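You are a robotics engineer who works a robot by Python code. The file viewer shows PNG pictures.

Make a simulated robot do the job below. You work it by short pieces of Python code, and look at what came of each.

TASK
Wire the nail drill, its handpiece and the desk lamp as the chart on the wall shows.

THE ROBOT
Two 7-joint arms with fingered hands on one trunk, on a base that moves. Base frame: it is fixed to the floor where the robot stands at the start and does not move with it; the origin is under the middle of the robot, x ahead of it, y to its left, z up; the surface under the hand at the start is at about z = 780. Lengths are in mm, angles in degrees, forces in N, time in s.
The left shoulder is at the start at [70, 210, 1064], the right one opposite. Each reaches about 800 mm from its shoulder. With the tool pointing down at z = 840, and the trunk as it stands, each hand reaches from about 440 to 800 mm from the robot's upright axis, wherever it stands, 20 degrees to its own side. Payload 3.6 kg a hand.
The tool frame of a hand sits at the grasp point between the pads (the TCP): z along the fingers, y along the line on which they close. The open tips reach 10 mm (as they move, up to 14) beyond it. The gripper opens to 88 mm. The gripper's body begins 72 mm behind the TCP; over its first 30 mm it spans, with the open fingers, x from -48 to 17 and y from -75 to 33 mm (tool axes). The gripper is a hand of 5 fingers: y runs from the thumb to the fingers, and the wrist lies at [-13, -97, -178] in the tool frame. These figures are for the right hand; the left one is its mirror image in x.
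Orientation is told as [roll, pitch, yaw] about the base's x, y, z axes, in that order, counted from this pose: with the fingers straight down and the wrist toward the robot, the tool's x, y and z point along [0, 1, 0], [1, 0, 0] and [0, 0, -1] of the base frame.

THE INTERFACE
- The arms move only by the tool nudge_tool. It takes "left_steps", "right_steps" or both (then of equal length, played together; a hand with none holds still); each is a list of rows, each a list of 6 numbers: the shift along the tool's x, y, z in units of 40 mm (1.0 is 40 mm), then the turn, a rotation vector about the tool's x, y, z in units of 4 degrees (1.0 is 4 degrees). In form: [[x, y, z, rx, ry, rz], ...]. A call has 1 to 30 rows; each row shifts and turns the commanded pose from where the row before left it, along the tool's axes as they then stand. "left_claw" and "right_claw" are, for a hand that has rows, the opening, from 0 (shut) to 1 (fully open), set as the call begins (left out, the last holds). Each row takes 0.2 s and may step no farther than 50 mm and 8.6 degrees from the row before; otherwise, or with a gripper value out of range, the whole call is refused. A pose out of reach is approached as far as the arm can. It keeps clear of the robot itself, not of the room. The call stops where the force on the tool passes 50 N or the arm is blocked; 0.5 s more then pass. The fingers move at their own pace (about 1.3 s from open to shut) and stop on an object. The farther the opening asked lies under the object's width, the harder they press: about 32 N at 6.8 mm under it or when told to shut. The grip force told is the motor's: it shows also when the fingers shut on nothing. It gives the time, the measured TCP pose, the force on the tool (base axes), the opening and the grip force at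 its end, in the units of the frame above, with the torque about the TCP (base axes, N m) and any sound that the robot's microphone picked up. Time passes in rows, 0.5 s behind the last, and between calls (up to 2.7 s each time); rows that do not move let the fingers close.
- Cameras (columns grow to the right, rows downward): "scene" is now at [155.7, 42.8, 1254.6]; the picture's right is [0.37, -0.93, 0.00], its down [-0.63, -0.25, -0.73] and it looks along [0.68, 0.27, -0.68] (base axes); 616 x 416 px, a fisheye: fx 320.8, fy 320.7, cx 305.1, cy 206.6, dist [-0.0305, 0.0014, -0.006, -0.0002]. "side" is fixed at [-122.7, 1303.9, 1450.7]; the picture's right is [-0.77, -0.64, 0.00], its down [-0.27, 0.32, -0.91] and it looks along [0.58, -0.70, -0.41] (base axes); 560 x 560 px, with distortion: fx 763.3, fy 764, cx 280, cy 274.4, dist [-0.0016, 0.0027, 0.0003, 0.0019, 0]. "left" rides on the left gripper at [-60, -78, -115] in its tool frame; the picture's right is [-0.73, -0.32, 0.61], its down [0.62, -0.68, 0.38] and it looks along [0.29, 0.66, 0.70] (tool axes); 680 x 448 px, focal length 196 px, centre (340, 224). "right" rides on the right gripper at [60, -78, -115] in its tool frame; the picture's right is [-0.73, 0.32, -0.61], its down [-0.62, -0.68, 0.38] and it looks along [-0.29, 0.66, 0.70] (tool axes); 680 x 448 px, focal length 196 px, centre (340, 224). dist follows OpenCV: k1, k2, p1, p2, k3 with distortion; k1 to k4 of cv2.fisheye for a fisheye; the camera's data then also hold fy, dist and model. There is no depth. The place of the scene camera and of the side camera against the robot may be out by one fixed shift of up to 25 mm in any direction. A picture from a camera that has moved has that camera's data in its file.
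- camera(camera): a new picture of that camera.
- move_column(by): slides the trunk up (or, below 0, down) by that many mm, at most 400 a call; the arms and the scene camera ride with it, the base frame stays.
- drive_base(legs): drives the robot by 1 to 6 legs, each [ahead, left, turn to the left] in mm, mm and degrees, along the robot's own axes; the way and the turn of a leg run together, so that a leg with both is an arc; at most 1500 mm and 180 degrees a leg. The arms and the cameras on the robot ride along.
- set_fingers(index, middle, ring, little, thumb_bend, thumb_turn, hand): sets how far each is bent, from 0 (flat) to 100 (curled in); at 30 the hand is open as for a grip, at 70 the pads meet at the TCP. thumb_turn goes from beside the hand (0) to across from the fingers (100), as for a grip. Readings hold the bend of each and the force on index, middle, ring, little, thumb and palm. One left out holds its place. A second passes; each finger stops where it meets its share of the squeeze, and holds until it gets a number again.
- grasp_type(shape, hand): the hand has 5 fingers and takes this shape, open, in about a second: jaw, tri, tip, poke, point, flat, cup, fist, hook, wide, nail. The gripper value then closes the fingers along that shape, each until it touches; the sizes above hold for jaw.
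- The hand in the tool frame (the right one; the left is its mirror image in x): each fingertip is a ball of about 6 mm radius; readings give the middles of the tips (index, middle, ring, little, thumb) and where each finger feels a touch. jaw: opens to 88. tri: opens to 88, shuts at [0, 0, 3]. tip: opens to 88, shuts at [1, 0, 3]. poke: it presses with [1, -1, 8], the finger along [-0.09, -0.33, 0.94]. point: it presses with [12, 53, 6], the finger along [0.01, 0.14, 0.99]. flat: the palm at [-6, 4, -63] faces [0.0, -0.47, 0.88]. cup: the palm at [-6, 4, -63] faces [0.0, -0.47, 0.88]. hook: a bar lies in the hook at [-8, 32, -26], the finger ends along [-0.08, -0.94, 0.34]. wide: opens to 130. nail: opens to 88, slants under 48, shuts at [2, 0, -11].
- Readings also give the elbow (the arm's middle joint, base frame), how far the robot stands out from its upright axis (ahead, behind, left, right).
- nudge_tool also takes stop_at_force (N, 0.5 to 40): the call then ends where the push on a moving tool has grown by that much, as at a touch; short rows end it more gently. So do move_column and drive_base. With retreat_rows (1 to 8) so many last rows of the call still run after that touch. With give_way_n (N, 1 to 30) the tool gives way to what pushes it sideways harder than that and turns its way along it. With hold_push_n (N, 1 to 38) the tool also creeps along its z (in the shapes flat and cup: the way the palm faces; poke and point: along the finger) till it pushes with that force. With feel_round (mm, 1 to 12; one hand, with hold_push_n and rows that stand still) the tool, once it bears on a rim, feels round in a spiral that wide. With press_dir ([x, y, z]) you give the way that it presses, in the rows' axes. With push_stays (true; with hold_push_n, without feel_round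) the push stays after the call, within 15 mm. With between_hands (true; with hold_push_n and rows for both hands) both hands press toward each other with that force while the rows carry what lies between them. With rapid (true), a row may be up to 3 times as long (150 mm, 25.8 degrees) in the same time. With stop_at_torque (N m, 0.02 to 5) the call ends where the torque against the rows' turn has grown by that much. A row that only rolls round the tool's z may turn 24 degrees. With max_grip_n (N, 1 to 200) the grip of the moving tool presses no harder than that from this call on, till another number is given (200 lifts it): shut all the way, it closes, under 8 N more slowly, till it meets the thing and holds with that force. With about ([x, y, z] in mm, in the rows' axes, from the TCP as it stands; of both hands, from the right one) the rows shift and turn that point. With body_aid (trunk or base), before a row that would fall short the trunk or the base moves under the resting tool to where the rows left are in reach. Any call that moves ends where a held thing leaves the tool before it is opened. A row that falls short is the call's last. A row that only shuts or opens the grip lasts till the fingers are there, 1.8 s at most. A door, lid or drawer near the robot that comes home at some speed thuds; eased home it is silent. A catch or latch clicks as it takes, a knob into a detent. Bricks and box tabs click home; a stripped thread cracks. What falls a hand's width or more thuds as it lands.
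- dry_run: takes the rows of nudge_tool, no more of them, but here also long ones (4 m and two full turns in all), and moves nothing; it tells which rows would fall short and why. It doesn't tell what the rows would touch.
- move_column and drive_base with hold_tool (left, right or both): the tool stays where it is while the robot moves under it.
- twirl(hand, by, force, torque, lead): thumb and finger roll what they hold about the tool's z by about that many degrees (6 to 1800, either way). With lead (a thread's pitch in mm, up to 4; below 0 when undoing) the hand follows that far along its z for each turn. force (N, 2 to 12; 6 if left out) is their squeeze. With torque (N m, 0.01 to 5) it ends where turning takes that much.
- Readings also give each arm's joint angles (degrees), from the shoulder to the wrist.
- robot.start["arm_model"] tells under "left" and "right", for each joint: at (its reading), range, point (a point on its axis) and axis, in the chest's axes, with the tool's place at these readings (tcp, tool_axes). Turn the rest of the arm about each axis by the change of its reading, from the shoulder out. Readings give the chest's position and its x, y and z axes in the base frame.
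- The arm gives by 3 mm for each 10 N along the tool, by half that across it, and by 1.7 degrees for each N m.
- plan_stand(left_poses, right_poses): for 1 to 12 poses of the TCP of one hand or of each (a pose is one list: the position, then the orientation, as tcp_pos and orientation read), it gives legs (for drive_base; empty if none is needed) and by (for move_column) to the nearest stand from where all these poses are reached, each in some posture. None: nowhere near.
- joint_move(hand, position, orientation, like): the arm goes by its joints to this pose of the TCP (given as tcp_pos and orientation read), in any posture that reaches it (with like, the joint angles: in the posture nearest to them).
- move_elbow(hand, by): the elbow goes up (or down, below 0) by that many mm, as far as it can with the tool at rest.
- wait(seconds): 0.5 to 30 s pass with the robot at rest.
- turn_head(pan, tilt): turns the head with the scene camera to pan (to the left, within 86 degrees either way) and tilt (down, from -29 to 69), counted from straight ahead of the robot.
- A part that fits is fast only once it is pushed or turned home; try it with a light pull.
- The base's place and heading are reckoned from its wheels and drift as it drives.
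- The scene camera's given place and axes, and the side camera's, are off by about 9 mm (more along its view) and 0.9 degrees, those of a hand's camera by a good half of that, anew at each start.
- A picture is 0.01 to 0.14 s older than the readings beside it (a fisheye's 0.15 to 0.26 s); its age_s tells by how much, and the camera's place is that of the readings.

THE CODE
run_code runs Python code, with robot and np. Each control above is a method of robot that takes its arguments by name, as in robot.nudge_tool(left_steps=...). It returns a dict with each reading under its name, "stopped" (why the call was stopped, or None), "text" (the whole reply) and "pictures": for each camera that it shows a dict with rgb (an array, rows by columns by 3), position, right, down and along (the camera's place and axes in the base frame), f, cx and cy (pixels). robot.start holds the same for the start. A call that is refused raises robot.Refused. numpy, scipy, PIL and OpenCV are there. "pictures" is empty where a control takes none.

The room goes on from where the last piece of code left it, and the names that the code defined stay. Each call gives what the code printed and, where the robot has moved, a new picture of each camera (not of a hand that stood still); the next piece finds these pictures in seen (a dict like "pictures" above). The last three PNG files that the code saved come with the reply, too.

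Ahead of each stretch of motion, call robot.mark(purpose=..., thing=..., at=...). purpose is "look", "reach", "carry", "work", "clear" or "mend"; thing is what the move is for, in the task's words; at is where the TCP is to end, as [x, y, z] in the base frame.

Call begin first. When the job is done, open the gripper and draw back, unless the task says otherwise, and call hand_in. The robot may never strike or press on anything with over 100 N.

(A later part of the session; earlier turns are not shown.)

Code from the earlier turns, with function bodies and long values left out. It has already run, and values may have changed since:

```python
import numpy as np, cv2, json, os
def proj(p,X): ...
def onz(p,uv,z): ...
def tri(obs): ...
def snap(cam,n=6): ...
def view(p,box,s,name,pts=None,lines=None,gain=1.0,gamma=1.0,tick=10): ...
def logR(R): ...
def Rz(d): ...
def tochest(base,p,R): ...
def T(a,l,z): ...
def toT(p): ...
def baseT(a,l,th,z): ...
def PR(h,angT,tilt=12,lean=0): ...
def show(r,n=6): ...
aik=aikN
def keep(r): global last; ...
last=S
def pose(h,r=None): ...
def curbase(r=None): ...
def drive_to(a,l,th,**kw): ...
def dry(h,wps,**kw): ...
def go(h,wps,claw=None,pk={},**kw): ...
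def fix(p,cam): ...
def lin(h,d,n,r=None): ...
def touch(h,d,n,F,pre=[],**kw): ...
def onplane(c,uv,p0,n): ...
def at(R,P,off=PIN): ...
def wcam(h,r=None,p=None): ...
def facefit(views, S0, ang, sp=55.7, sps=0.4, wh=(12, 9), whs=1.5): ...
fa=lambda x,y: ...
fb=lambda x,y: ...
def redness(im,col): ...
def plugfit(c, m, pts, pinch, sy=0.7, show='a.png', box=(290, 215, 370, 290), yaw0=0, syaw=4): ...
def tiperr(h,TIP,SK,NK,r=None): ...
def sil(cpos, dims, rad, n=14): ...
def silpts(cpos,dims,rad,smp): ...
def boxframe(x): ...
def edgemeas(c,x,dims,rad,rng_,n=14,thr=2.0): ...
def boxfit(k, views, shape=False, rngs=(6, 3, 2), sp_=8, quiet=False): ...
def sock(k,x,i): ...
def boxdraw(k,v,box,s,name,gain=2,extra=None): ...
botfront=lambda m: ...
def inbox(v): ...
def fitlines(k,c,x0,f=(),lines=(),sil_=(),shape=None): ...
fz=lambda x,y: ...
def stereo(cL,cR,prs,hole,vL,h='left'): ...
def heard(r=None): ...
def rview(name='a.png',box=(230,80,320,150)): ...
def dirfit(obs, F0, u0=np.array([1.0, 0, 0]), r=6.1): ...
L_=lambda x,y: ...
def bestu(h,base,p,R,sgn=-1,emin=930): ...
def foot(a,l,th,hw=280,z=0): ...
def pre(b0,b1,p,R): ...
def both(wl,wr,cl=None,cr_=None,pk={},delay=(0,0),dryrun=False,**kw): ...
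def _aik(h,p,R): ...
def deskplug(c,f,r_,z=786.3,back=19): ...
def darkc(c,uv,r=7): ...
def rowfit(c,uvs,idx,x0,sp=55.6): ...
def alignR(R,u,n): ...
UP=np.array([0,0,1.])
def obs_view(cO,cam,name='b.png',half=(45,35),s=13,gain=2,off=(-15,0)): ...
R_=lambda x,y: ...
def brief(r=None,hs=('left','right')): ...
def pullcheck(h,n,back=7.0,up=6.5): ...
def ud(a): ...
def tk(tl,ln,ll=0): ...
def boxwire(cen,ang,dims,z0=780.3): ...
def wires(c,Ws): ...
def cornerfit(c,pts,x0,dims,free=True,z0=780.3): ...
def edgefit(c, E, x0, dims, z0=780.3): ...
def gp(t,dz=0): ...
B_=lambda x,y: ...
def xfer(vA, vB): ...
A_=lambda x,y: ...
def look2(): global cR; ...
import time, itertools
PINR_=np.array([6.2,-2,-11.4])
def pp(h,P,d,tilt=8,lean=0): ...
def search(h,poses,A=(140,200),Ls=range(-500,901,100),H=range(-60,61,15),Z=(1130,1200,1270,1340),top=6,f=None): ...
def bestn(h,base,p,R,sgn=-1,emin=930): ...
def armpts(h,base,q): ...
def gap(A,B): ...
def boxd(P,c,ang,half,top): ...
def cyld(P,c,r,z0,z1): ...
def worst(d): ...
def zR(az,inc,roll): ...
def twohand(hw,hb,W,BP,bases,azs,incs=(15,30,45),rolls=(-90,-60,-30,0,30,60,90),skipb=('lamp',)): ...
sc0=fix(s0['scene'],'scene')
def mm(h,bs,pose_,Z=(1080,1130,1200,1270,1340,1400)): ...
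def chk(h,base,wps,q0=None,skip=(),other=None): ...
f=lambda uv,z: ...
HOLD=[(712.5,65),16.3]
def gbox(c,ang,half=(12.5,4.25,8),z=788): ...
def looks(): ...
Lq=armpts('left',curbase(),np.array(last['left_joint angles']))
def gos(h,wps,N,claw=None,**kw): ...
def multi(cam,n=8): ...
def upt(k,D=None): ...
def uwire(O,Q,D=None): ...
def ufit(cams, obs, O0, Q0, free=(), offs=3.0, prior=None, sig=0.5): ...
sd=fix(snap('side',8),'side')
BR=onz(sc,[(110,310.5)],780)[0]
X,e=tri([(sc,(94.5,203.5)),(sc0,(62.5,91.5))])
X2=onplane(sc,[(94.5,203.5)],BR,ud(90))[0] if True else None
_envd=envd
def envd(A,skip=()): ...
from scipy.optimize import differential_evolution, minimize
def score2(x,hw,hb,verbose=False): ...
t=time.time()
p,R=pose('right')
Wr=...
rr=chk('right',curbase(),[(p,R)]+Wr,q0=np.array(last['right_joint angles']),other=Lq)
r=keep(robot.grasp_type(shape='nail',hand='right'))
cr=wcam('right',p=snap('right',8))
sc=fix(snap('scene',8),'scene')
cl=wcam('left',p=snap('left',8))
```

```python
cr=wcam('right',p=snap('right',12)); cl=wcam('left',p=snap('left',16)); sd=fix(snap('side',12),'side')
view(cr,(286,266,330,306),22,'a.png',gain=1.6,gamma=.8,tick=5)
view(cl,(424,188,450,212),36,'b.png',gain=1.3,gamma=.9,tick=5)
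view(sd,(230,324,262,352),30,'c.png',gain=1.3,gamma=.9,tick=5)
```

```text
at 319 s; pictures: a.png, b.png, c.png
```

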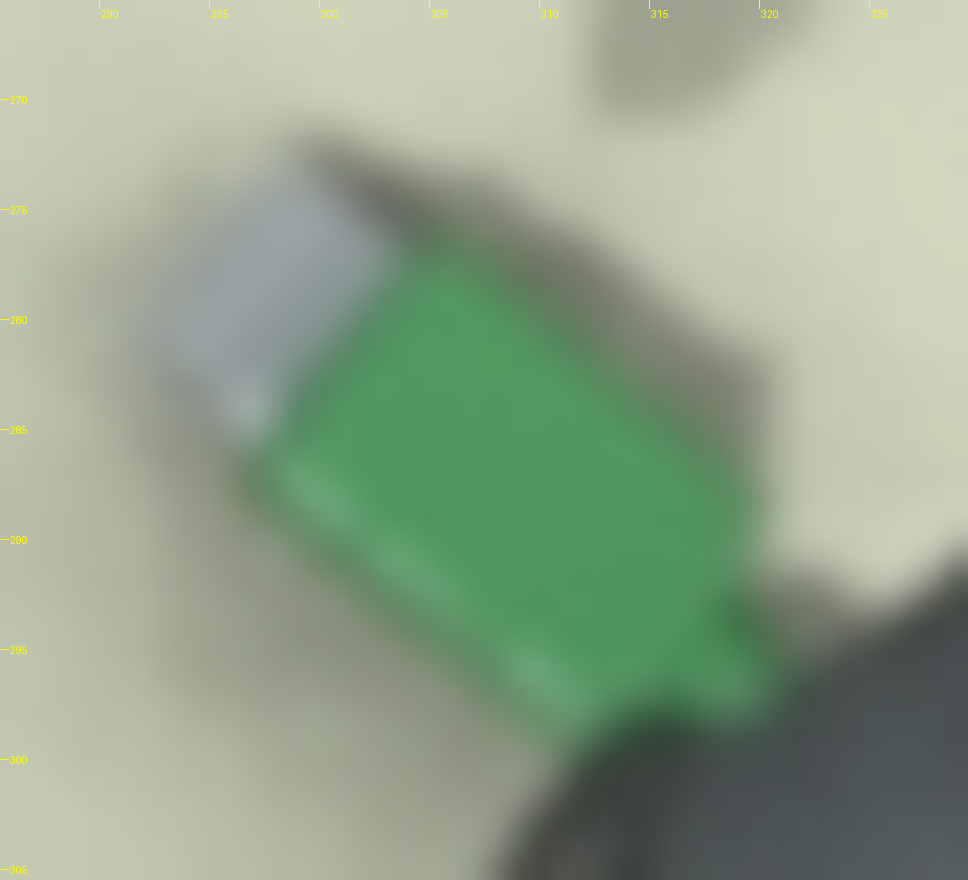

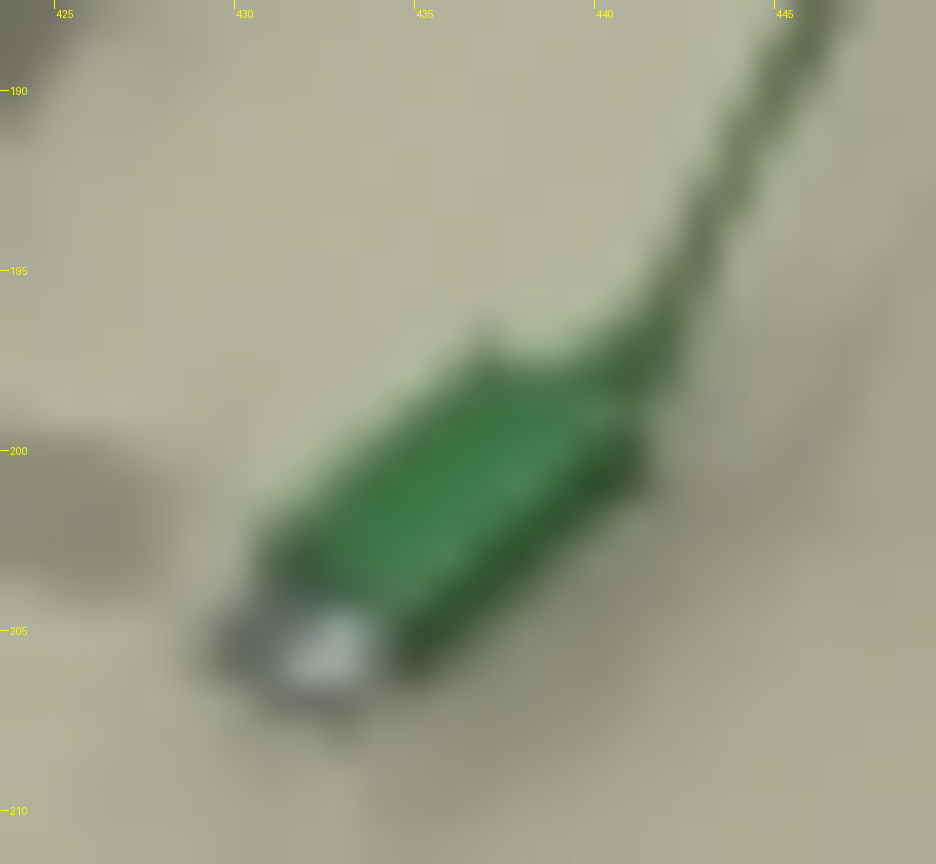

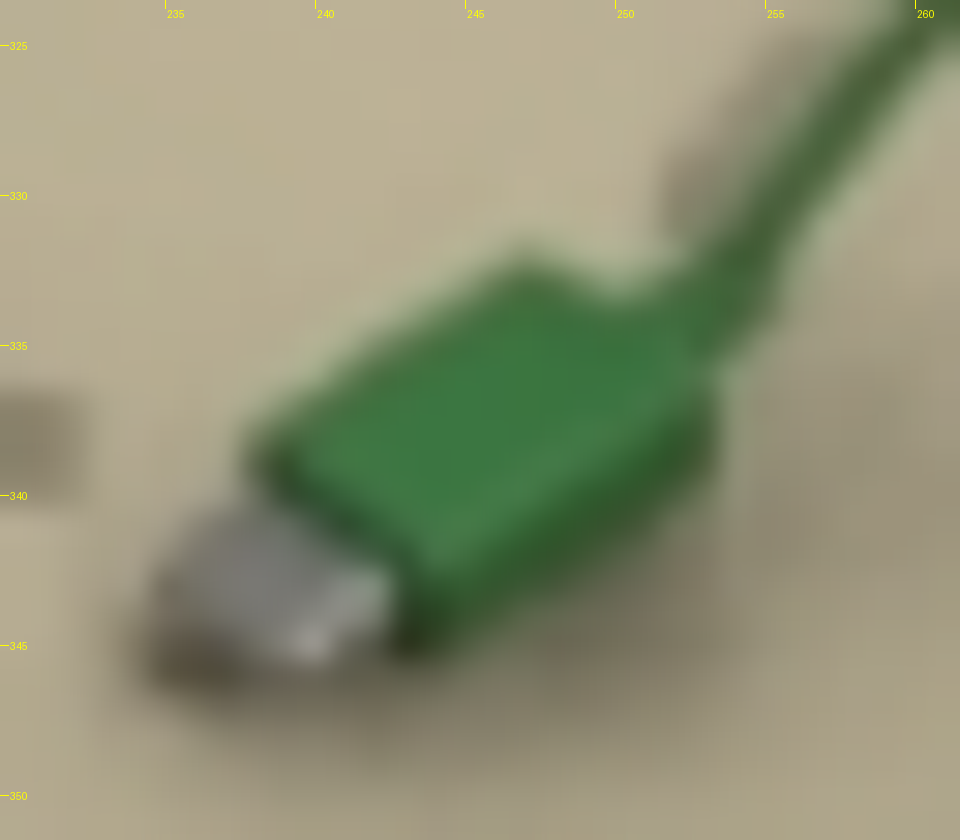

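```python
def flatQ(d): return np.c_[ud(d),ud(d+90),UP]
obs=[(0,('F',-1,1),(305.8,275.3)),(0,('F',1,1),(297.8,286.3)),(0,('F',1,-1),(295.7,287.3)),(0,('B',-1,1),(320.7,287.7)),(0,('B',1,1),(312.7,299.5)),(0,('S',-1,1),(299,272.3)),(0,('S',1,1),(292.7,280.2)),
(1,('F',-1,1),(237.8,337.7)),(1,('F',1,1),(243.7,342.3)),(1,('F',1,-1),(243,346)),(1,('B',-1,1),(247.2,331.5)),(1,('B',1,1),(253.3,335.7)),(1,('B',1,-1),(253,339.5)),(1,('S',-1,1),(234.3,342.3)),(1,('S',1,-1),(239.8,346.3)),
(2,('F',-1,1),(430.7,202.2)),(2,('B',-1,1),(437,196.7)),(2,('F',1,-1),(435,206.8)),(2,('B',1,-1),(441.7,200.8))]
low=lambda O,Q:[(min((O+Q@upt((k,i,-1)))[2] for k in'FBS' for i in(1,-1))-780.3)/.3]
O,Q,D,sh=ufit([cr,sd,cl],obs,T(828,145,785),flatQ(70),offs=8,prior=low,free=('w','t','Lb'))
view(cr,(286,266,330,306),22,'a.png',gain=1.6,gamma=.8,tick=5,lines=[proj(cr,x) for x in uwire(O,Q,D)])
PP=O-Q[:,0]*17; print(toT(PP))
for d in(65,75):
  for tl in(0,6,12):
    for z in(1254,1330):
        b=(*curbase()[:3],z); G=at(PR('right',d,tl,0),np.r_[PP[:2],786.5],PINR_)
        q,mg,E=aik('right',*tochest(b,*G)); o=[(round(min(m,envd(armpts('right',b,qq))['pen'])),round(m),qq.round().astype(int).tolist()) for qq,m in zip(q,mg) if qq[5]<0 and qq[2]<20 and m>5]
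        print(d,tl,z,max(o) if o else None)
```

```text
front T [828.7 148.5 785.8] dir 64.7 pitch -6.6 wide [-0.9  0.4 -0.2] roll -11.7 {'w': np.float64(8.0), 't': np.float64(4.6), 'Lb': np.float64(24.21)} shift [[-1.4  0.7 -2.6]
 [ 1.4 -0.4  2.5]] sd [0.3 0.3 0.4 1.8 2.8 1.1] rms 0.59
[821.49 133.23 787.76]
65 0 1254 (11, 13, [32, -10, -15, 50, -33, -64, 63])
Traceback (most recent call last):
  File "code206", line 13, in <module>
    q,mg,E=aik('right',*tochest(b,*G)); o=[(round(min(m,envd(armpts('right',b,qq))['pen'])),round(m),qq.round().astype(int).tolist()) for qq,m in zip(q,mg) if qq[5]<0 and qq[2]<20 and m>5]
    ^^^^^^
TypeError: cannot unpack non-iterable NoneType object
at 319 s; pictures: a.png
```

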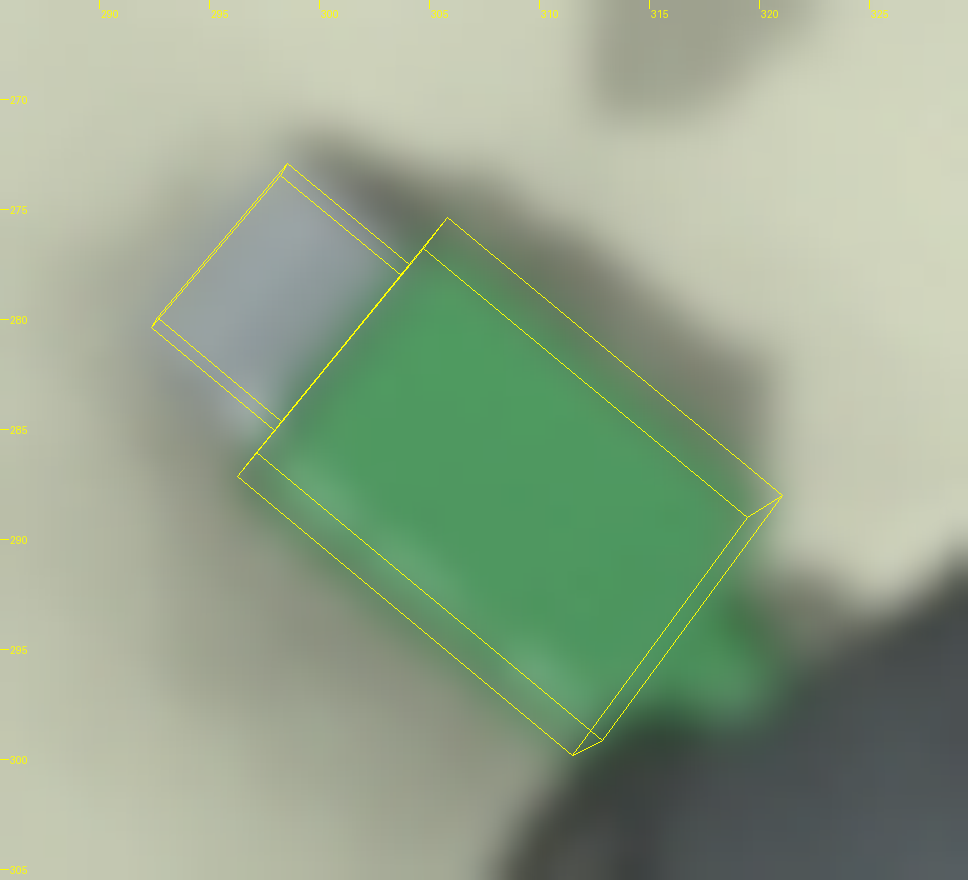

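```python
def pk_eval(h,bs,G,key=('pen','head','holder')):
    b=baseT(*bs); o=aik(h,*tochest(b,*G))
    if o is None: return None
    q,mg,E=o; out=[]
    for qq,m,e in zip(q,mg,E):
        if qq[5]<0 and qq[2]<20 and m>5 and e[2]+b[3]>930:
            d=envd(armpts(h,b,qq)); out.append((round(m),round(d['pen']),qq.round().astype(int).tolist()))
    return (max(out),min(x[1] for x in out)) if out else None
G=at(PR('right',65,8,0),np.r_[PP[:2],786.5],PINR_)
for bs in [(190,300,0,1254),(190,400,0,1254),(190,500,0,1254),(190,500,-10,1254),(190,500,-10,1150),(190,560,-15,1150),(190,600,-15,1130),(190,640,-20,1130),(190,600,0,1150),(190,700,0,1130),(190,700,-10,1130)]:
    print(bs,pk_eval('right',bs,G))
```

```text
(190, 300, 0, 1254) ((31, -4, [48, 21, -72, 56, 19, -50, 82]), -8)
(190, 400, 0, 1254) ((31, 9, [31, 17, -21, 56, 7, -48, 43]), 1)
(190, 500, 0, 1254) ((21, 9, [35, 26, -22, 46, 23, -40, 31]), 8)
(190, 500, -10, 1254) None
(190, 500, -10, 1150) ((30, 8, [60, 31, -70, 55, 45, -46, 50]), 7)
(190, 560, -15, 1150) ((7, 9, [55, 12, -21, 32, 23, -47, 13]), 8)
(190, 600, -15, 1130) None
(190, 640, -20, 1130) None
(190, 600, 0, 1150) ((27, 9, [38, 34, -9, 52, 32, -54, 14]), 8)
(190, 700, 0, 1130) None
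(190, 700, -10, 1130) None
at 319 s; pictures: none, as the robot has not moved
```

```python
for tl in(0,3):
  G=at(PR('right',63,tl,0),np.r_[PP[:2],786.5],PINR_)
  for bs in [(200,120,10,1254),(190,400,0,1254),(190,450,0,1200),(190,500,0,1150),(190,500,-10,1150),(190,560,-5,1130),(190,600,0,1130)]:
    print(tl,bs,pk_eval('right',bs,G))
for tl in(5,8,14,20):
    print(tl,[(bs,round(bestn('right',baseT(*bs),*pp('right',T(750,386,820),7.8,tl))[0])) for bs in[(176,743,-28,1125),(176,700,-25,1150),(176,780,-28,1150)]])
```

```text
0 (200, 120, 10, 1254) ((22, -10, [70, 3, -124, 47, 53, -57, 112]), -13)
0 (190, 400, 0, 1254) ((29, 24, [42, 25, -54, 54, 15, -52, 64]), 19)
0 (190, 450, 0, 1200) ((37, 20, [73, 38, -110, 64, 45, -43, 86]), 19)
0 (190, 500, 0, 1150) ((37, 23, [79, 46, -110, 69, 51, -43, 77]), 23)
0 (190, 500, -10, 1150) ((29, 28, [81, 27, -117, 54, 62, -39, 70]), 28)
0 (190, 560, -5, 1130) ((33, 30, [80, 42, -109, 58, 62, -39, 61]), 30)
0 (190, 600, 0, 1130) ((32, 33, [81, 51, -114, 57, 68, -34, 55]), 33)
3 (200, 120, 10, 1254) ((24, -17, [68, 6, -119, 50, 47, -57, 114]), -18)
3 (190, 400, 0, 1254) ((30, 19, [40, 25, -48, 55, 14, -51, 62]), 13)
3 (190, 450, 0, 1200) ((38, 14, [72, 40, -109, 65, 44, -41, 87]), 14)
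3 (190, 500, 0, 1150) ((38, 18, [74, 48, -103, 69, 49, -43, 75]), 18)
3 (190, 500, -10, 1150) ((30, 21, [81, 28, -117, 55, 63, -36, 71]), 21)
3 (190, 560, -5, 1130) ((33, 24, [64, 43, -76, 58, 50, -47, 50]), 23)
3 (190, 600, 0, 1130) ((32, 25, [81, 52, -113, 57, 72, -31, 54]), 25)
5 [((176, 743, -28, 1125), 6), ((176, 700, -25, 1150), 7), ((176, 780, -28, 1150), -99)]
8 [((176, 743, -28, 1125), 15), ((176, 700, -25, 1150), 14), ((176, 780, -28, 1150), 7)]
14 [((176, 743, -28, 1125), 17), ((176, 700, -25, 1150), 15), ((176, 780, -28, 1150), 19)]
20 [((176, 743, -28, 1125), 19), ((176, 700, -25, 1150), 18), ((176, 780, -28, 1150), 23)]
at 319 s; pictures: none, as the robot has not moved
```

```python
b0=curbase(); bP=baseT(180,590,-3,1130); bL=baseT(176,743,-28,1130)
hovL=(T(740,610,1000),zR(-70,44,-20))
tp,tR=pre(b0,bL,*hovL); tp=tp+UP*(b0[3]-1130); print(toT(tp),bestn('left',bL,*hovL,sgn=0)[:2])
Rq=armpts('right',b0,np.array(last['right_joint angles']))
chk('left',b0,[pose('left'),(tp,tR)],q0=None,other=Rq); dry('left',[(tp,tR)])
ql=bestn('left',bL,*hovL,sgn=0)[1]; pr_,Rr_=pose('right')
for t in np.linspace(0,1,6):
    b=baseT(200-20*t,120+470*t,10-13*t,b0[3]); r_=bestn('right',b,pr_,Rr_); A=armpts('right',b,r_[1]); Bq=armpts('left',b,ql)
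    print(round(t,1),round(r_[0]),r_[1].round(),round(gap(A,Bq)),worst(envd(A)),worst(envd(Bq)))
for b in(bP,bL): print(worst(envd(armpts('left',b,ql))))
r_=bestn('right',bP,pr_,Rr_); print(r_[:2],gap(armpts('right',bP,r_[1]),armpts('left',bP,ql)))
```

```text
[ 726.02  369.32 1123.8 ] (np.float64(23.33917486675881), array([ 25.45,  44.85, -21.77, 120.66,  40.41, -39.96,  29.87]))
margin 23 end q [ 20  24  -5 121  44 -55   8] {}
7 rows: every row is in reach
left fingertips at the last pose, as now bent (base frame): [[579.0, 621.0, 1170.0], [579.0, 635.0, 1167.0], [576.0, 649.0, 1166.0], [561.0, 662.0, 1170.0], [487.0, 599.0, 1088.0]]
0.0 25 [  87.   16. -122.   78.   49.  -56.  114.] 147 ('pen', 30) ('desk', 44)
0.2 27 [  84.   29. -117.   85.   43.  -54.  107.] 208 ('pen', 29) ('desk', 44)
0.4 32 [  80.   40. -110.   86.   41.  -49.   95.] 273 ('pen', 29) ('desk', 44)
0.6 40 [  78.   47. -107.   82.   46.  -41.   81.] 311 ('pen', 29) ('desk', 44)
0.8 45 [ 71.  50. -96.  72.  58. -36.  56.] 311 ('pen', 29) ('desk', 44)
1.0 27 [  82.   45. -119.   52.  102.  -22.   22.] 311 ('pen', 29) ('desk', 44)
('desk', 44)
('desk', 44)
(np.float64(38.80636367481836), array([  88.8 ,   54.77, -101.2 ,   65.75,   84.85,  -42.19,   28.93])) 310.60042794090515
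at 319 s; pictures: scene, side
```

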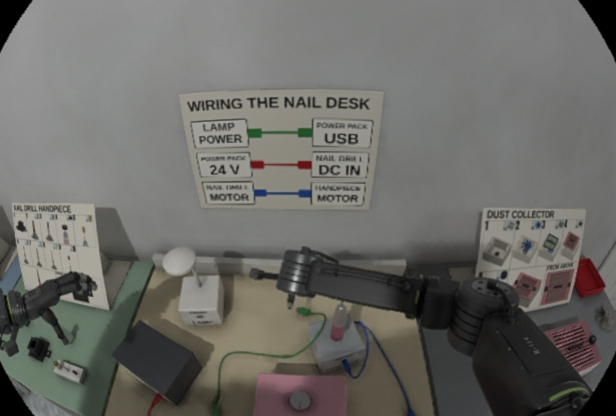

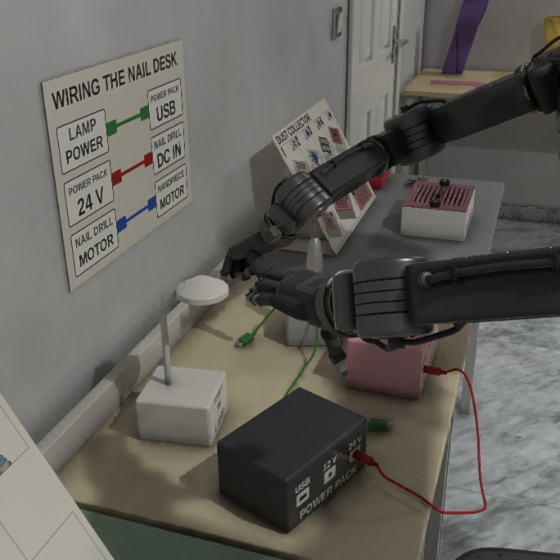

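```python
robot.mark(purpose='reach',thing='desk lamp, to hold it down',at=tp.round().tolist())
r=keep(robot.grasp_type(shape='poke',hand='left'))
r=go('left',[(tp,tR)]); print(toT(np.array(r['left_elbow'])),r['left_fingertips'],r['stands out'])
```

```text
t 323.4 stopped: None base [138.3, 183.2, 32.1] chest [141.1, 189.9, 1257.9]
left T [ 725.5  368.5 1123.3] ori [-18.1, -40.7, 16.6] F [-0.6, -0.4, -0.5] M [0.0, -0.02, 0.03] open 0.0 grip 0.0 
    q [53.7, 64.9, -61.5, 121.7, 16.3, -26.8, 73.8] ff [0.0, 0.1, 0.1, 0.1, 0.1, 0.1]
[ 314.92  628.49 1176.6 ] [[-2.6, 0.0, 4.1], [7.9, -2.4, -38.9], [21.0, -5.9, -46.5], [32.1, -7.0, -52.3], [-5.0, -2.8, -34.4]] [665.0, 267.0, 551.0, 367.0]
at 323 s; pictures: scene, left, side
```

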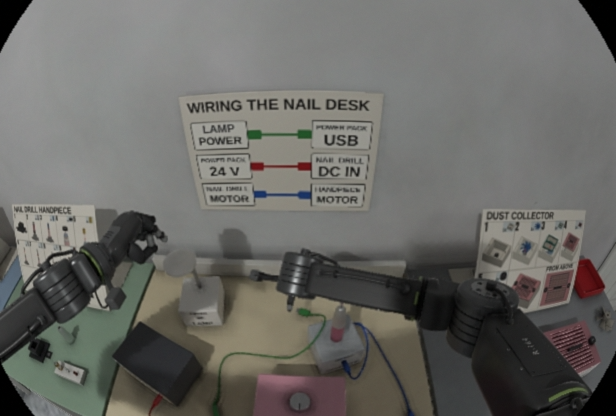

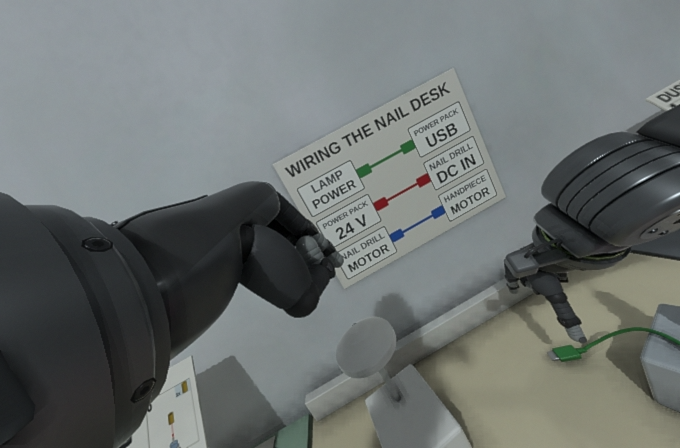

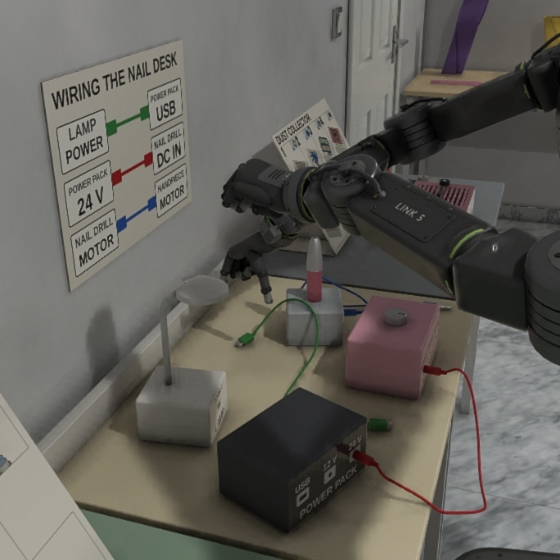

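```python
robot.mark(purpose='reach',thing='green USB plug for the lamp',at=pose('right')[0].round().tolist())
r=drive_to(180,580,-3,hold_tool='right'); brief(r); print(toT(np.array(r['left_elbow'])),toT(np.array(r['right_elbow'])))
```

```text
t 333.1 stopped: None base [-47.7, 614.8, 18.1] chest [-43.7, 620.2, 1255.6]
left T [ 755.5  705.5 1123.9] ori [-17.9, -40.7, 2.9] F [0.6, -0.4, -0.3] M [0.02, -0.01, 0.0] open 0.0 grip 0.1 
    q [54.2, 64.9, -61.6, 121.8, 16.8, -26.9, 73.5] ff [0.1, 0.0, 0.0, 0.1, 0.0, 0.0]
right T [810.6 159.3 888.1] ori [8.0, 0.2, 7.6] F [0.2, 0.0, -0.5] M [-0.02, 0.0, 0.0] open 82.6 grip 0.0 
    q [63.7, 49.1, -80.9, 57.6, 72.3, -34.6, 27.2] ff [0.1, 0.1, 0.1, 0.0, 0.1, 0.0]
[ 419.4  1054.24 1177.9 ] [ 427.28  152.21 1162.1 ]
at 333 s; pictures: scene, left, side
```

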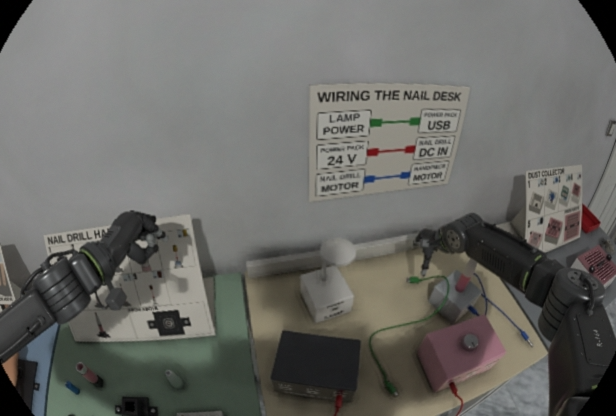

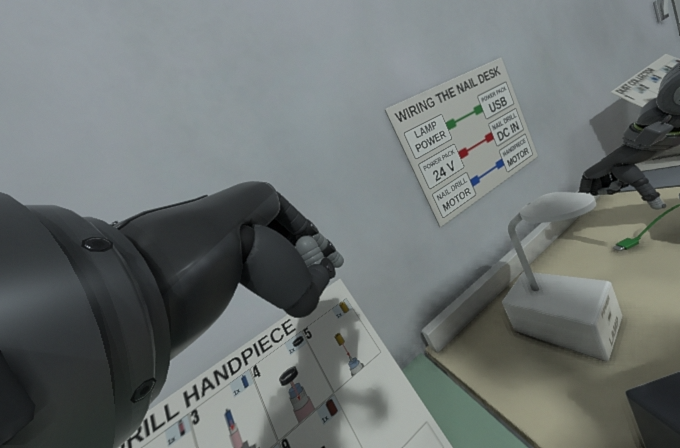

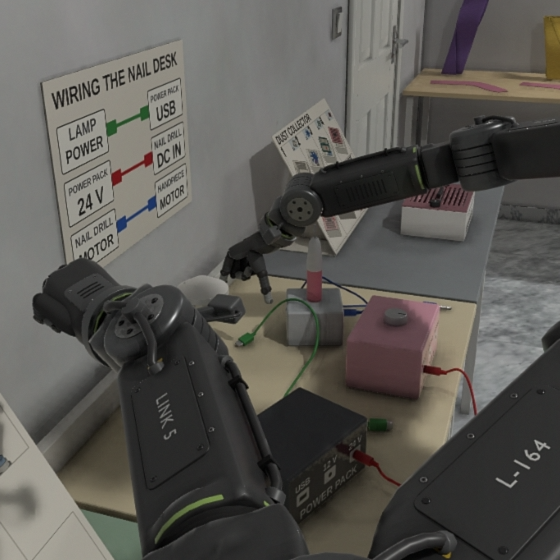

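```python
r=keep(robot.move_column(by=-125,hold_tool='right')); brief(r)
cr=wcam('right',p=snap('right',12)); 
view(cr,(280,260,330,310),20,'a.png',gain=1.6,gamma=.8,tick=5,lines=[proj(cr,x) for x in uwire(O,Q,D)])
view(cr,(0,100,680,448),1.6,'b.png',gain=1.3,gamma=.8,tick=40,lines=[proj(cr,x) for x in gbox(HOLD[0],HOLD[1],(45,48,35),815)+gbox((823.5,396),7.8,(55,49,34),814)])
```

```text
t 335.5 stopped: None base [-47.7, 614.7, 18.1] chest [-44.9, 618.5, 1132.7]
left T [757.  704.9 999.7] ori [-17.9, -40.7, 2.9] F [0.1, -0.3, 0.4] M [-0.04, -0.04, 0.01] open 0.0 grip 0.1 
    q [54.4, 64.8, -61.9, 121.7, 16.5, -26.9, 73.8] ff [0.0, 0.0, 0.0, 0.1, 0.0, 0.1]
right T [812.2 158.  889.4] ori [8.0, 0.1, 7.6] F [-0.3, -0.9, 0.2] M [0.02, 0.01, 0.01] open 82.6 grip 0.0 
    q [75.6, 56.4, -79.2, 70.3, 72.4, -49.6, 30.5] ff [0.1, 0.0, 0.0, 0.0, 0.0, 0.0]
at 336 s; pictures: scene, left, side, a.png, b.png
```

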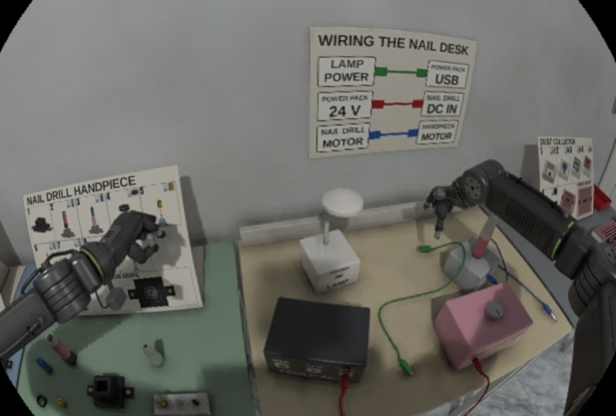

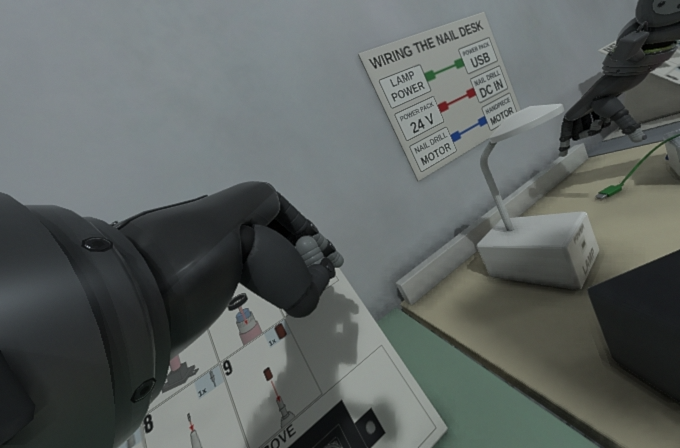

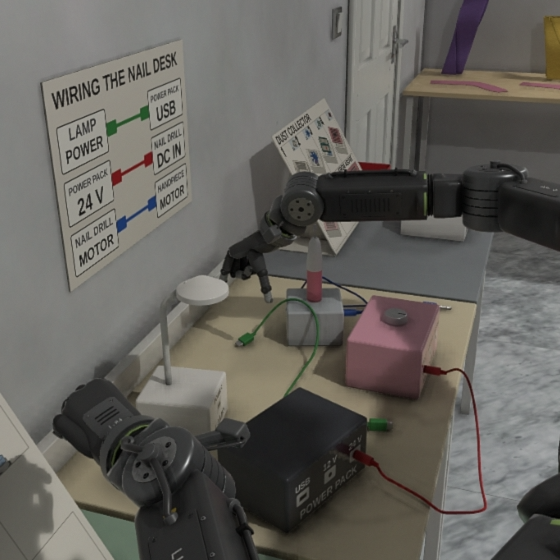

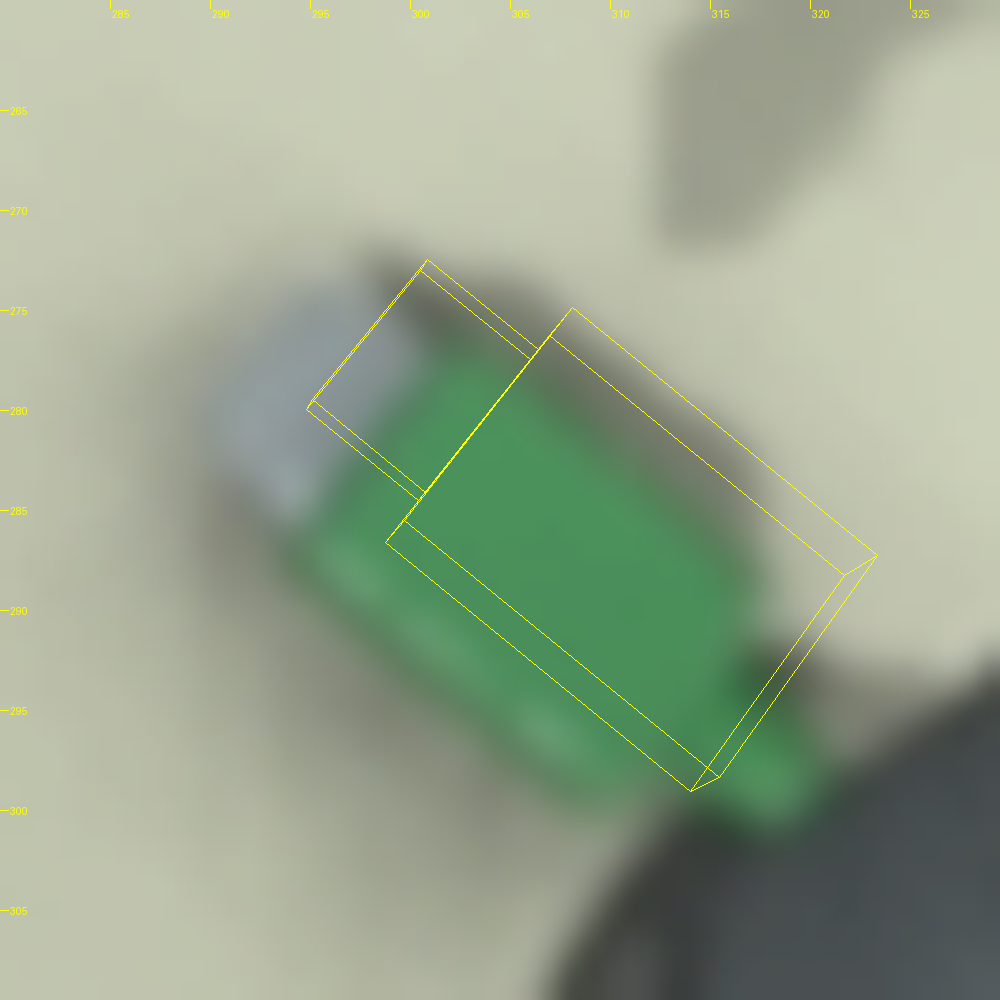

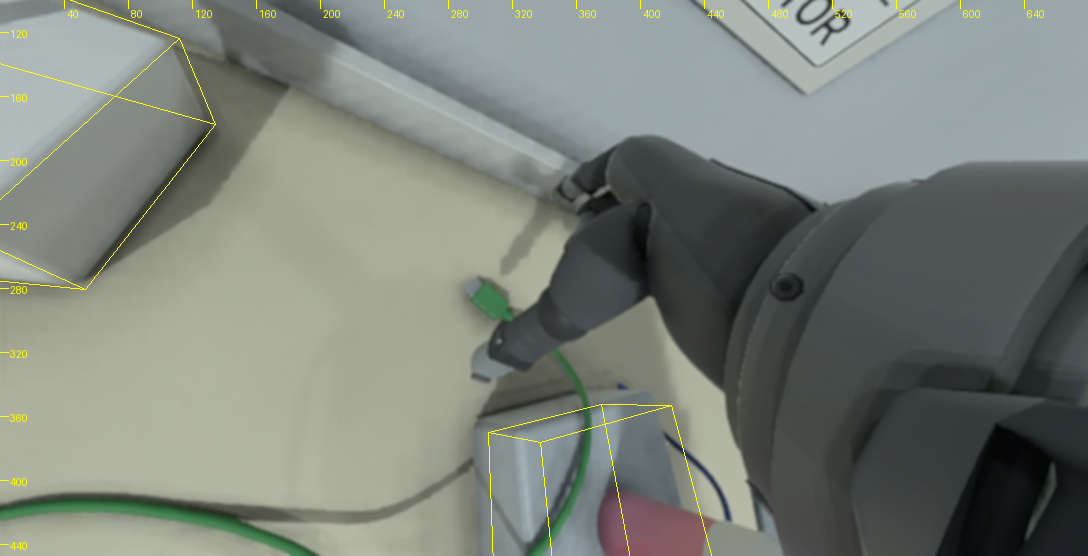

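```python
obs=[(0,('F',-1,1),(303,275.7)),(0,('F',1,1),(295.2,286.6)),(0,('F',1,-1),(293,287.5)),(0,('B',-1,1),(318,288)),(0,('B',1,1),(310,300.3)),(0,('S',-1,1),(296.2,272.3)),(0,('S',1,1),(290,280.2))]
Qp=Q.copy(); keepQ=lambda O_,Q_:np.r_[low(O_,Q_),np.degrees(logR(Q_@Qp.T))[:2]/2]
O,Q,D,sh=ufit([cr],obs,O,Q,prior=keepQ,free=('w','Lb'))
HOLD=[(713.5,71),16.3]
PP=O-Q[:,0]*16.5
Rg=PR('right',64.5,2,-3); G=at(Rg,np.r_[PP[:2],786.8],PINR_); print(toT(G[0]))
Wr=[(G[0]+UP*60,Rg),(G[0]+UP*26,Rg)]
chk('right',curbase(),[pose('right')]+Wr+[G],q0=np.array(last['right_joint angles'])); dry('right',Wr+[G])
```

```text
front T [826.1 154.5 785.8] dir 64.3 pitch -5.1 wide [-0.89  0.41 -0.2 ] roll -11.4 {'w': np.float64(8.15), 'Lb': np.float64(24.15)} shift [] sd [0.3 0.3 0.4 1.9 1.8 1.2] rms 0.77
[818.81 133.34 775.31]
margin 33 end q [  78   47 -108   58   61  -33   59] {'pen': (24, 0.14), 'holder': (-4, 1.0), 'desk': (-2, 1.0)}
5 rows: every row is in reach
right fingertips at the last pose, as now bent (base frame): [[758.0, 426.0, 775.0], [704.0, 421.0, 814.0], [700.0, 407.0, 821.0], [698.0, 398.0, 825.0], [660.0, 433.0, 771.0]]
at 336 s; pictures: scene, side
```

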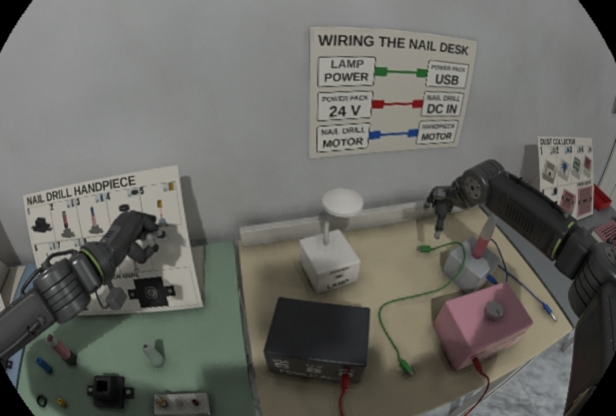

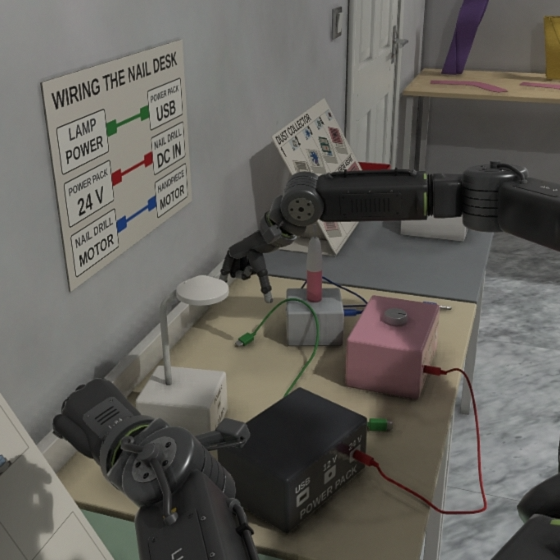

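```python
robot.mark(purpose='reach',thing='green USB plug for the lamp',at=G[0].round().tolist())
r=go('right',Wr,claw=0.32,pk=dict(vmax=22,wmax=5)); print(r['right_fingertips'])
cr=wcam('right',p=snap('right',10)); p,R=pose('right')
ft=np.array(r['right_fingertips'])[[0,4]]+[4.2,-2,-.4]; tips=[G[0]+G[1]@x for x in ft]
view(cr,(285,225,375,305),11,'a.png',gain=1.8,gamma=.8,tick=5,lines=[proj(cr,x) for x in uwire(O,Q,D)],pts=proj(cr,tips))
```

```text
t 338.1 stopped: None base [-47.7, 614.6, 18.1] chest [-44.9, 618.6, 1132.8]
right T [818.8 135.  801.1] ori [2.2, -3.0, -3.6] F [0.3, 0.4, 0.3] M [0.04, -0.01, 0.0] open 27.6 grip 0.0 
    q [67.7, 50.4, -82.3, 63.3, 51.8, -43.5, 51.5] ff [0.0, 0.1, 0.0, 0.0, 0.1, 0.1]
[[0.5, 20.5, -10.9], [-8.2, -2.4, -39.8], [-20.9, -5.6, -47.0], [-30.0, -6.7, -52.4], [0.6, -20.7, -11.2]]
at 338 s; pictures: scene, right, side, a.png
```

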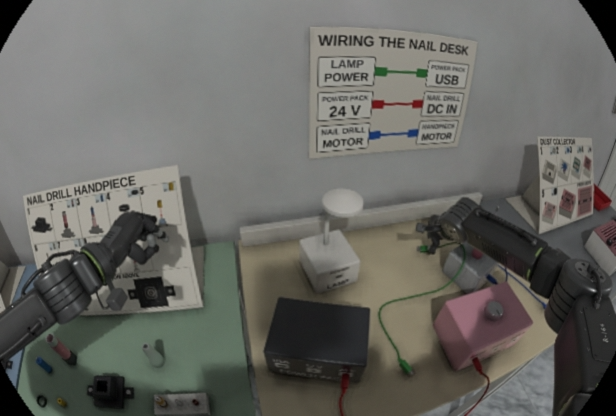

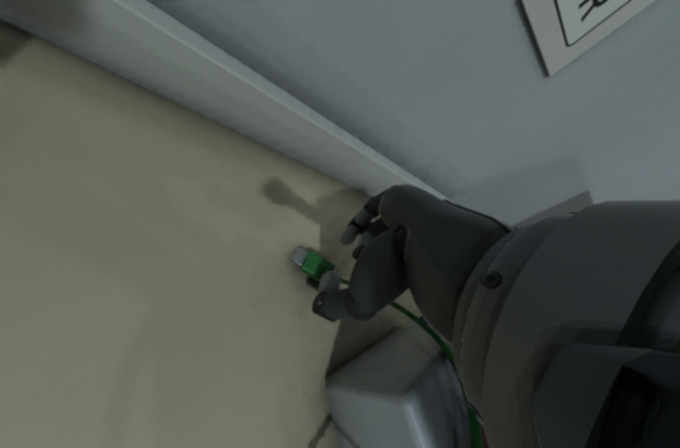

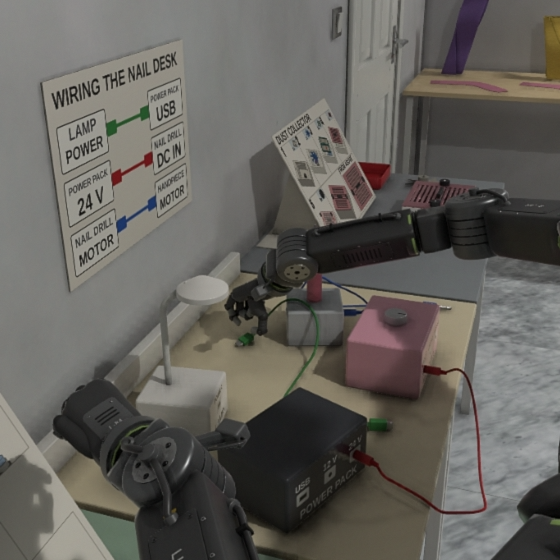

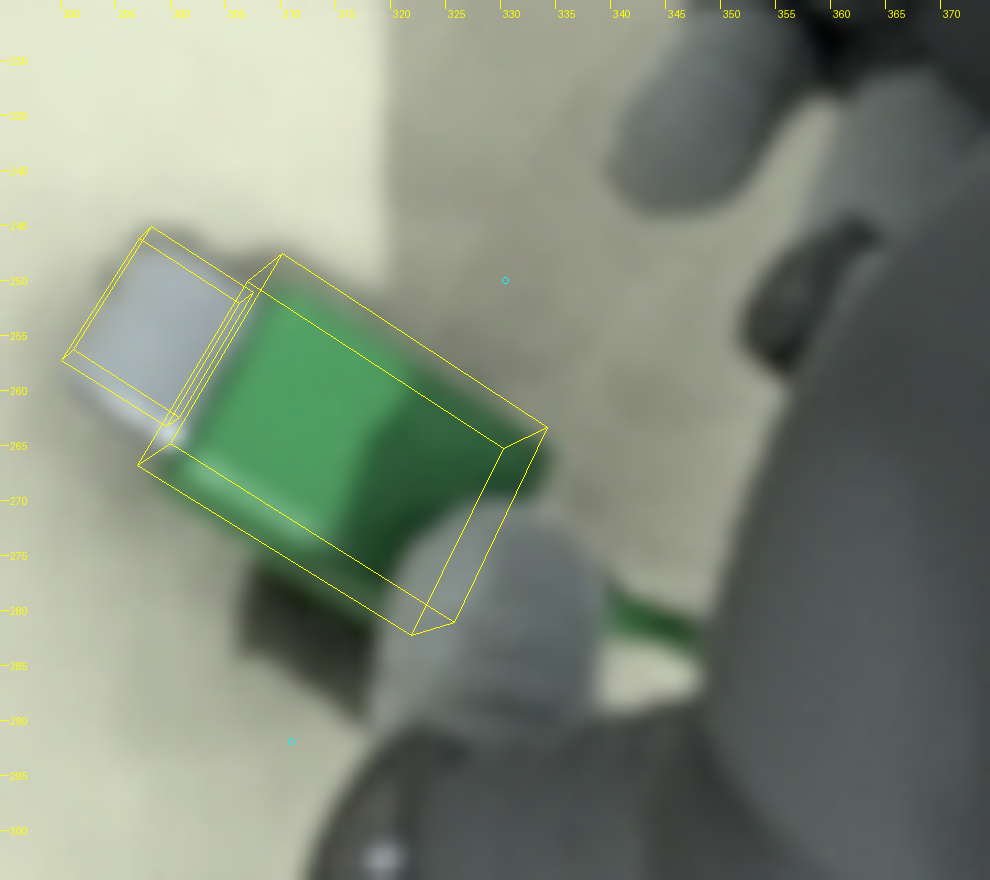

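```python
p,R=pose('right'); tgt=G[0]-ud(64.5)*0.8; d=tgt-p; d1=d+UP*4
r=touch('right',-UP*6,6,2.2,pre=lin('right',d1,4)); print(r['right_touch'],r['right_fingertips'])
cr=wcam('right',p=snap('right',10))
view(cr,(295,215,385,295),11,'a.png',gain=1.8,gamma=.8,tick=5,lines=[proj(cr,x) for x in uwire(O,Q,D)])
```

```text
t 340.7 stopped: stopped in row 10 (right hand): the force on the tool changed by as much as was asked; the commanded pose now lies on the row's line, as far along as the tool got base [-47.7, 614.6, 18.1] chest [-45.0, 618.6, 1132.8]
right T [818.2 132.6 775.7] ori [2.2, -3.0, -3.6] F [-0.4, -0.1, 1.0] M [0.0, 0.0, -0.01] open 27.6 grip 0.1 
    q [65.3, 48.6, -82.1, 59.8, 51.1, -40.5, 51.4] ff [0.0, 0.0, 0.0, 0.0, 0.6, 0.0]
[None, None, None, None, [1.0, -21.1, -5.1]] [[0.5, 20.5, -10.9], [-8.2, -2.4, -39.8], [-20.9, -5.6, -47.0], [-30.0, -6.7, -52.4], [1.2, -19.6, -11.3]]
at 341 s; pictures: scene, right, side, a.png
```

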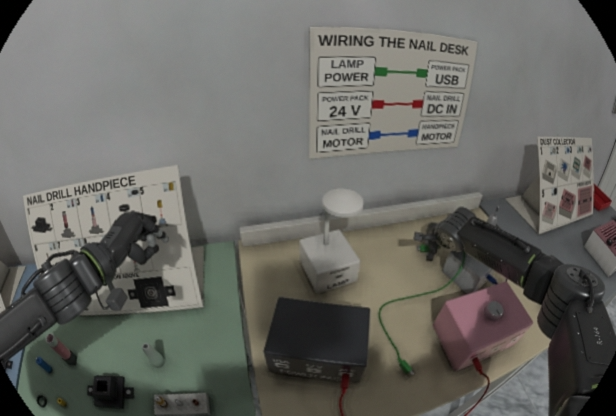

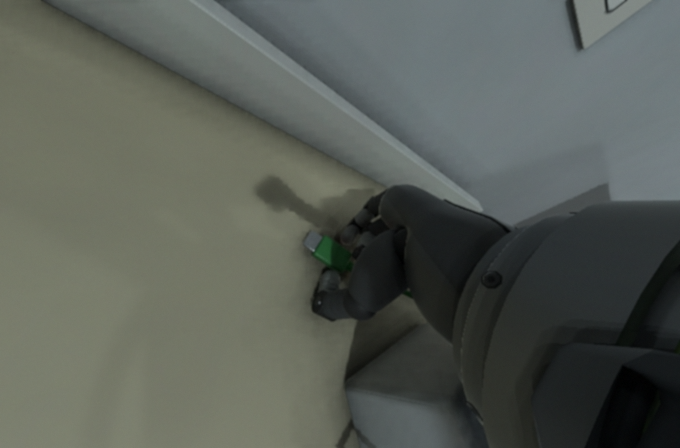

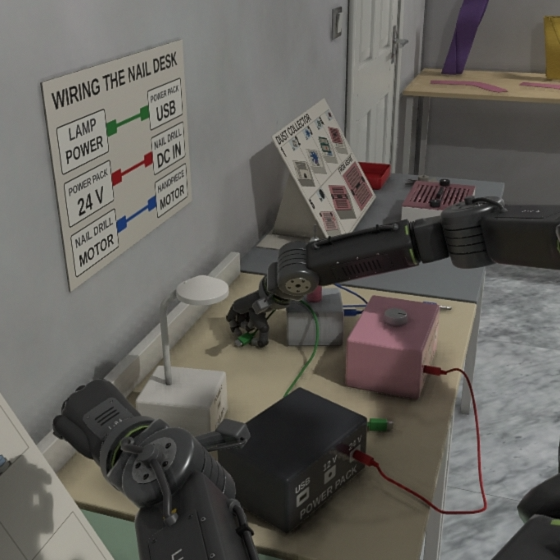

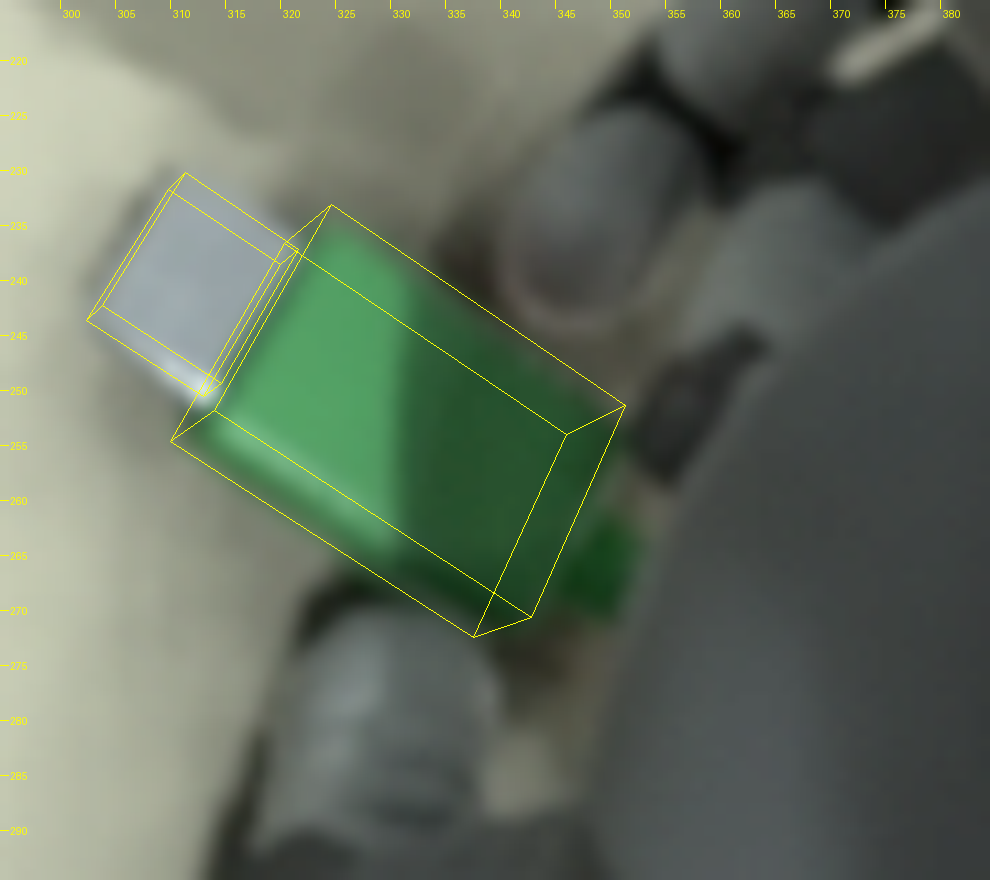

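```python
r=keep(robot.nudge_tool(right_steps=lin('right',UP*0.2,1),right_claw=0.0,max_grip_n=6)); brief(r,('right',)); print(r['right_touch'],r['right_fingertips'])
cr=wcam('right',p=snap('right',10))
view(cr,(295,215,385,295),11,'a.png',gain=1.8,gamma=.8,tick=5,lines=[proj(cr,x) for x in uwire(O,Q,D)])
```

```text
t 342.5 stopped: None base [-47.7, 614.6, 18.1] chest [-44.8, 618.6, 1132.8]
right T [818.2 132.5 775.5] ori [2.2, -3.0, -3.6] F [0.0, 0.0, 0.0] M [0.01, 0.01, 0.02] open 12.9 grip 5.9 
    q [65.2, 48.7, -82.1, 59.8, 51.1, -40.4, 51.4] ff [5.6, 0.1, 0.1, 0.0, 5.8, 0.1]
[[3.3, 6.7, -9.8], None, None, None, [2.1, -10.1, -12.5]] [[2.7, 10.8, -8.8], [-8.0, -3.4, -45.0], [-20.9, -6.3, -50.7], [-30.7, -7.4, -56.1], [2.0, -15.3, -12.0]]
at 343 s; pictures: scene, right, side, a.png
```

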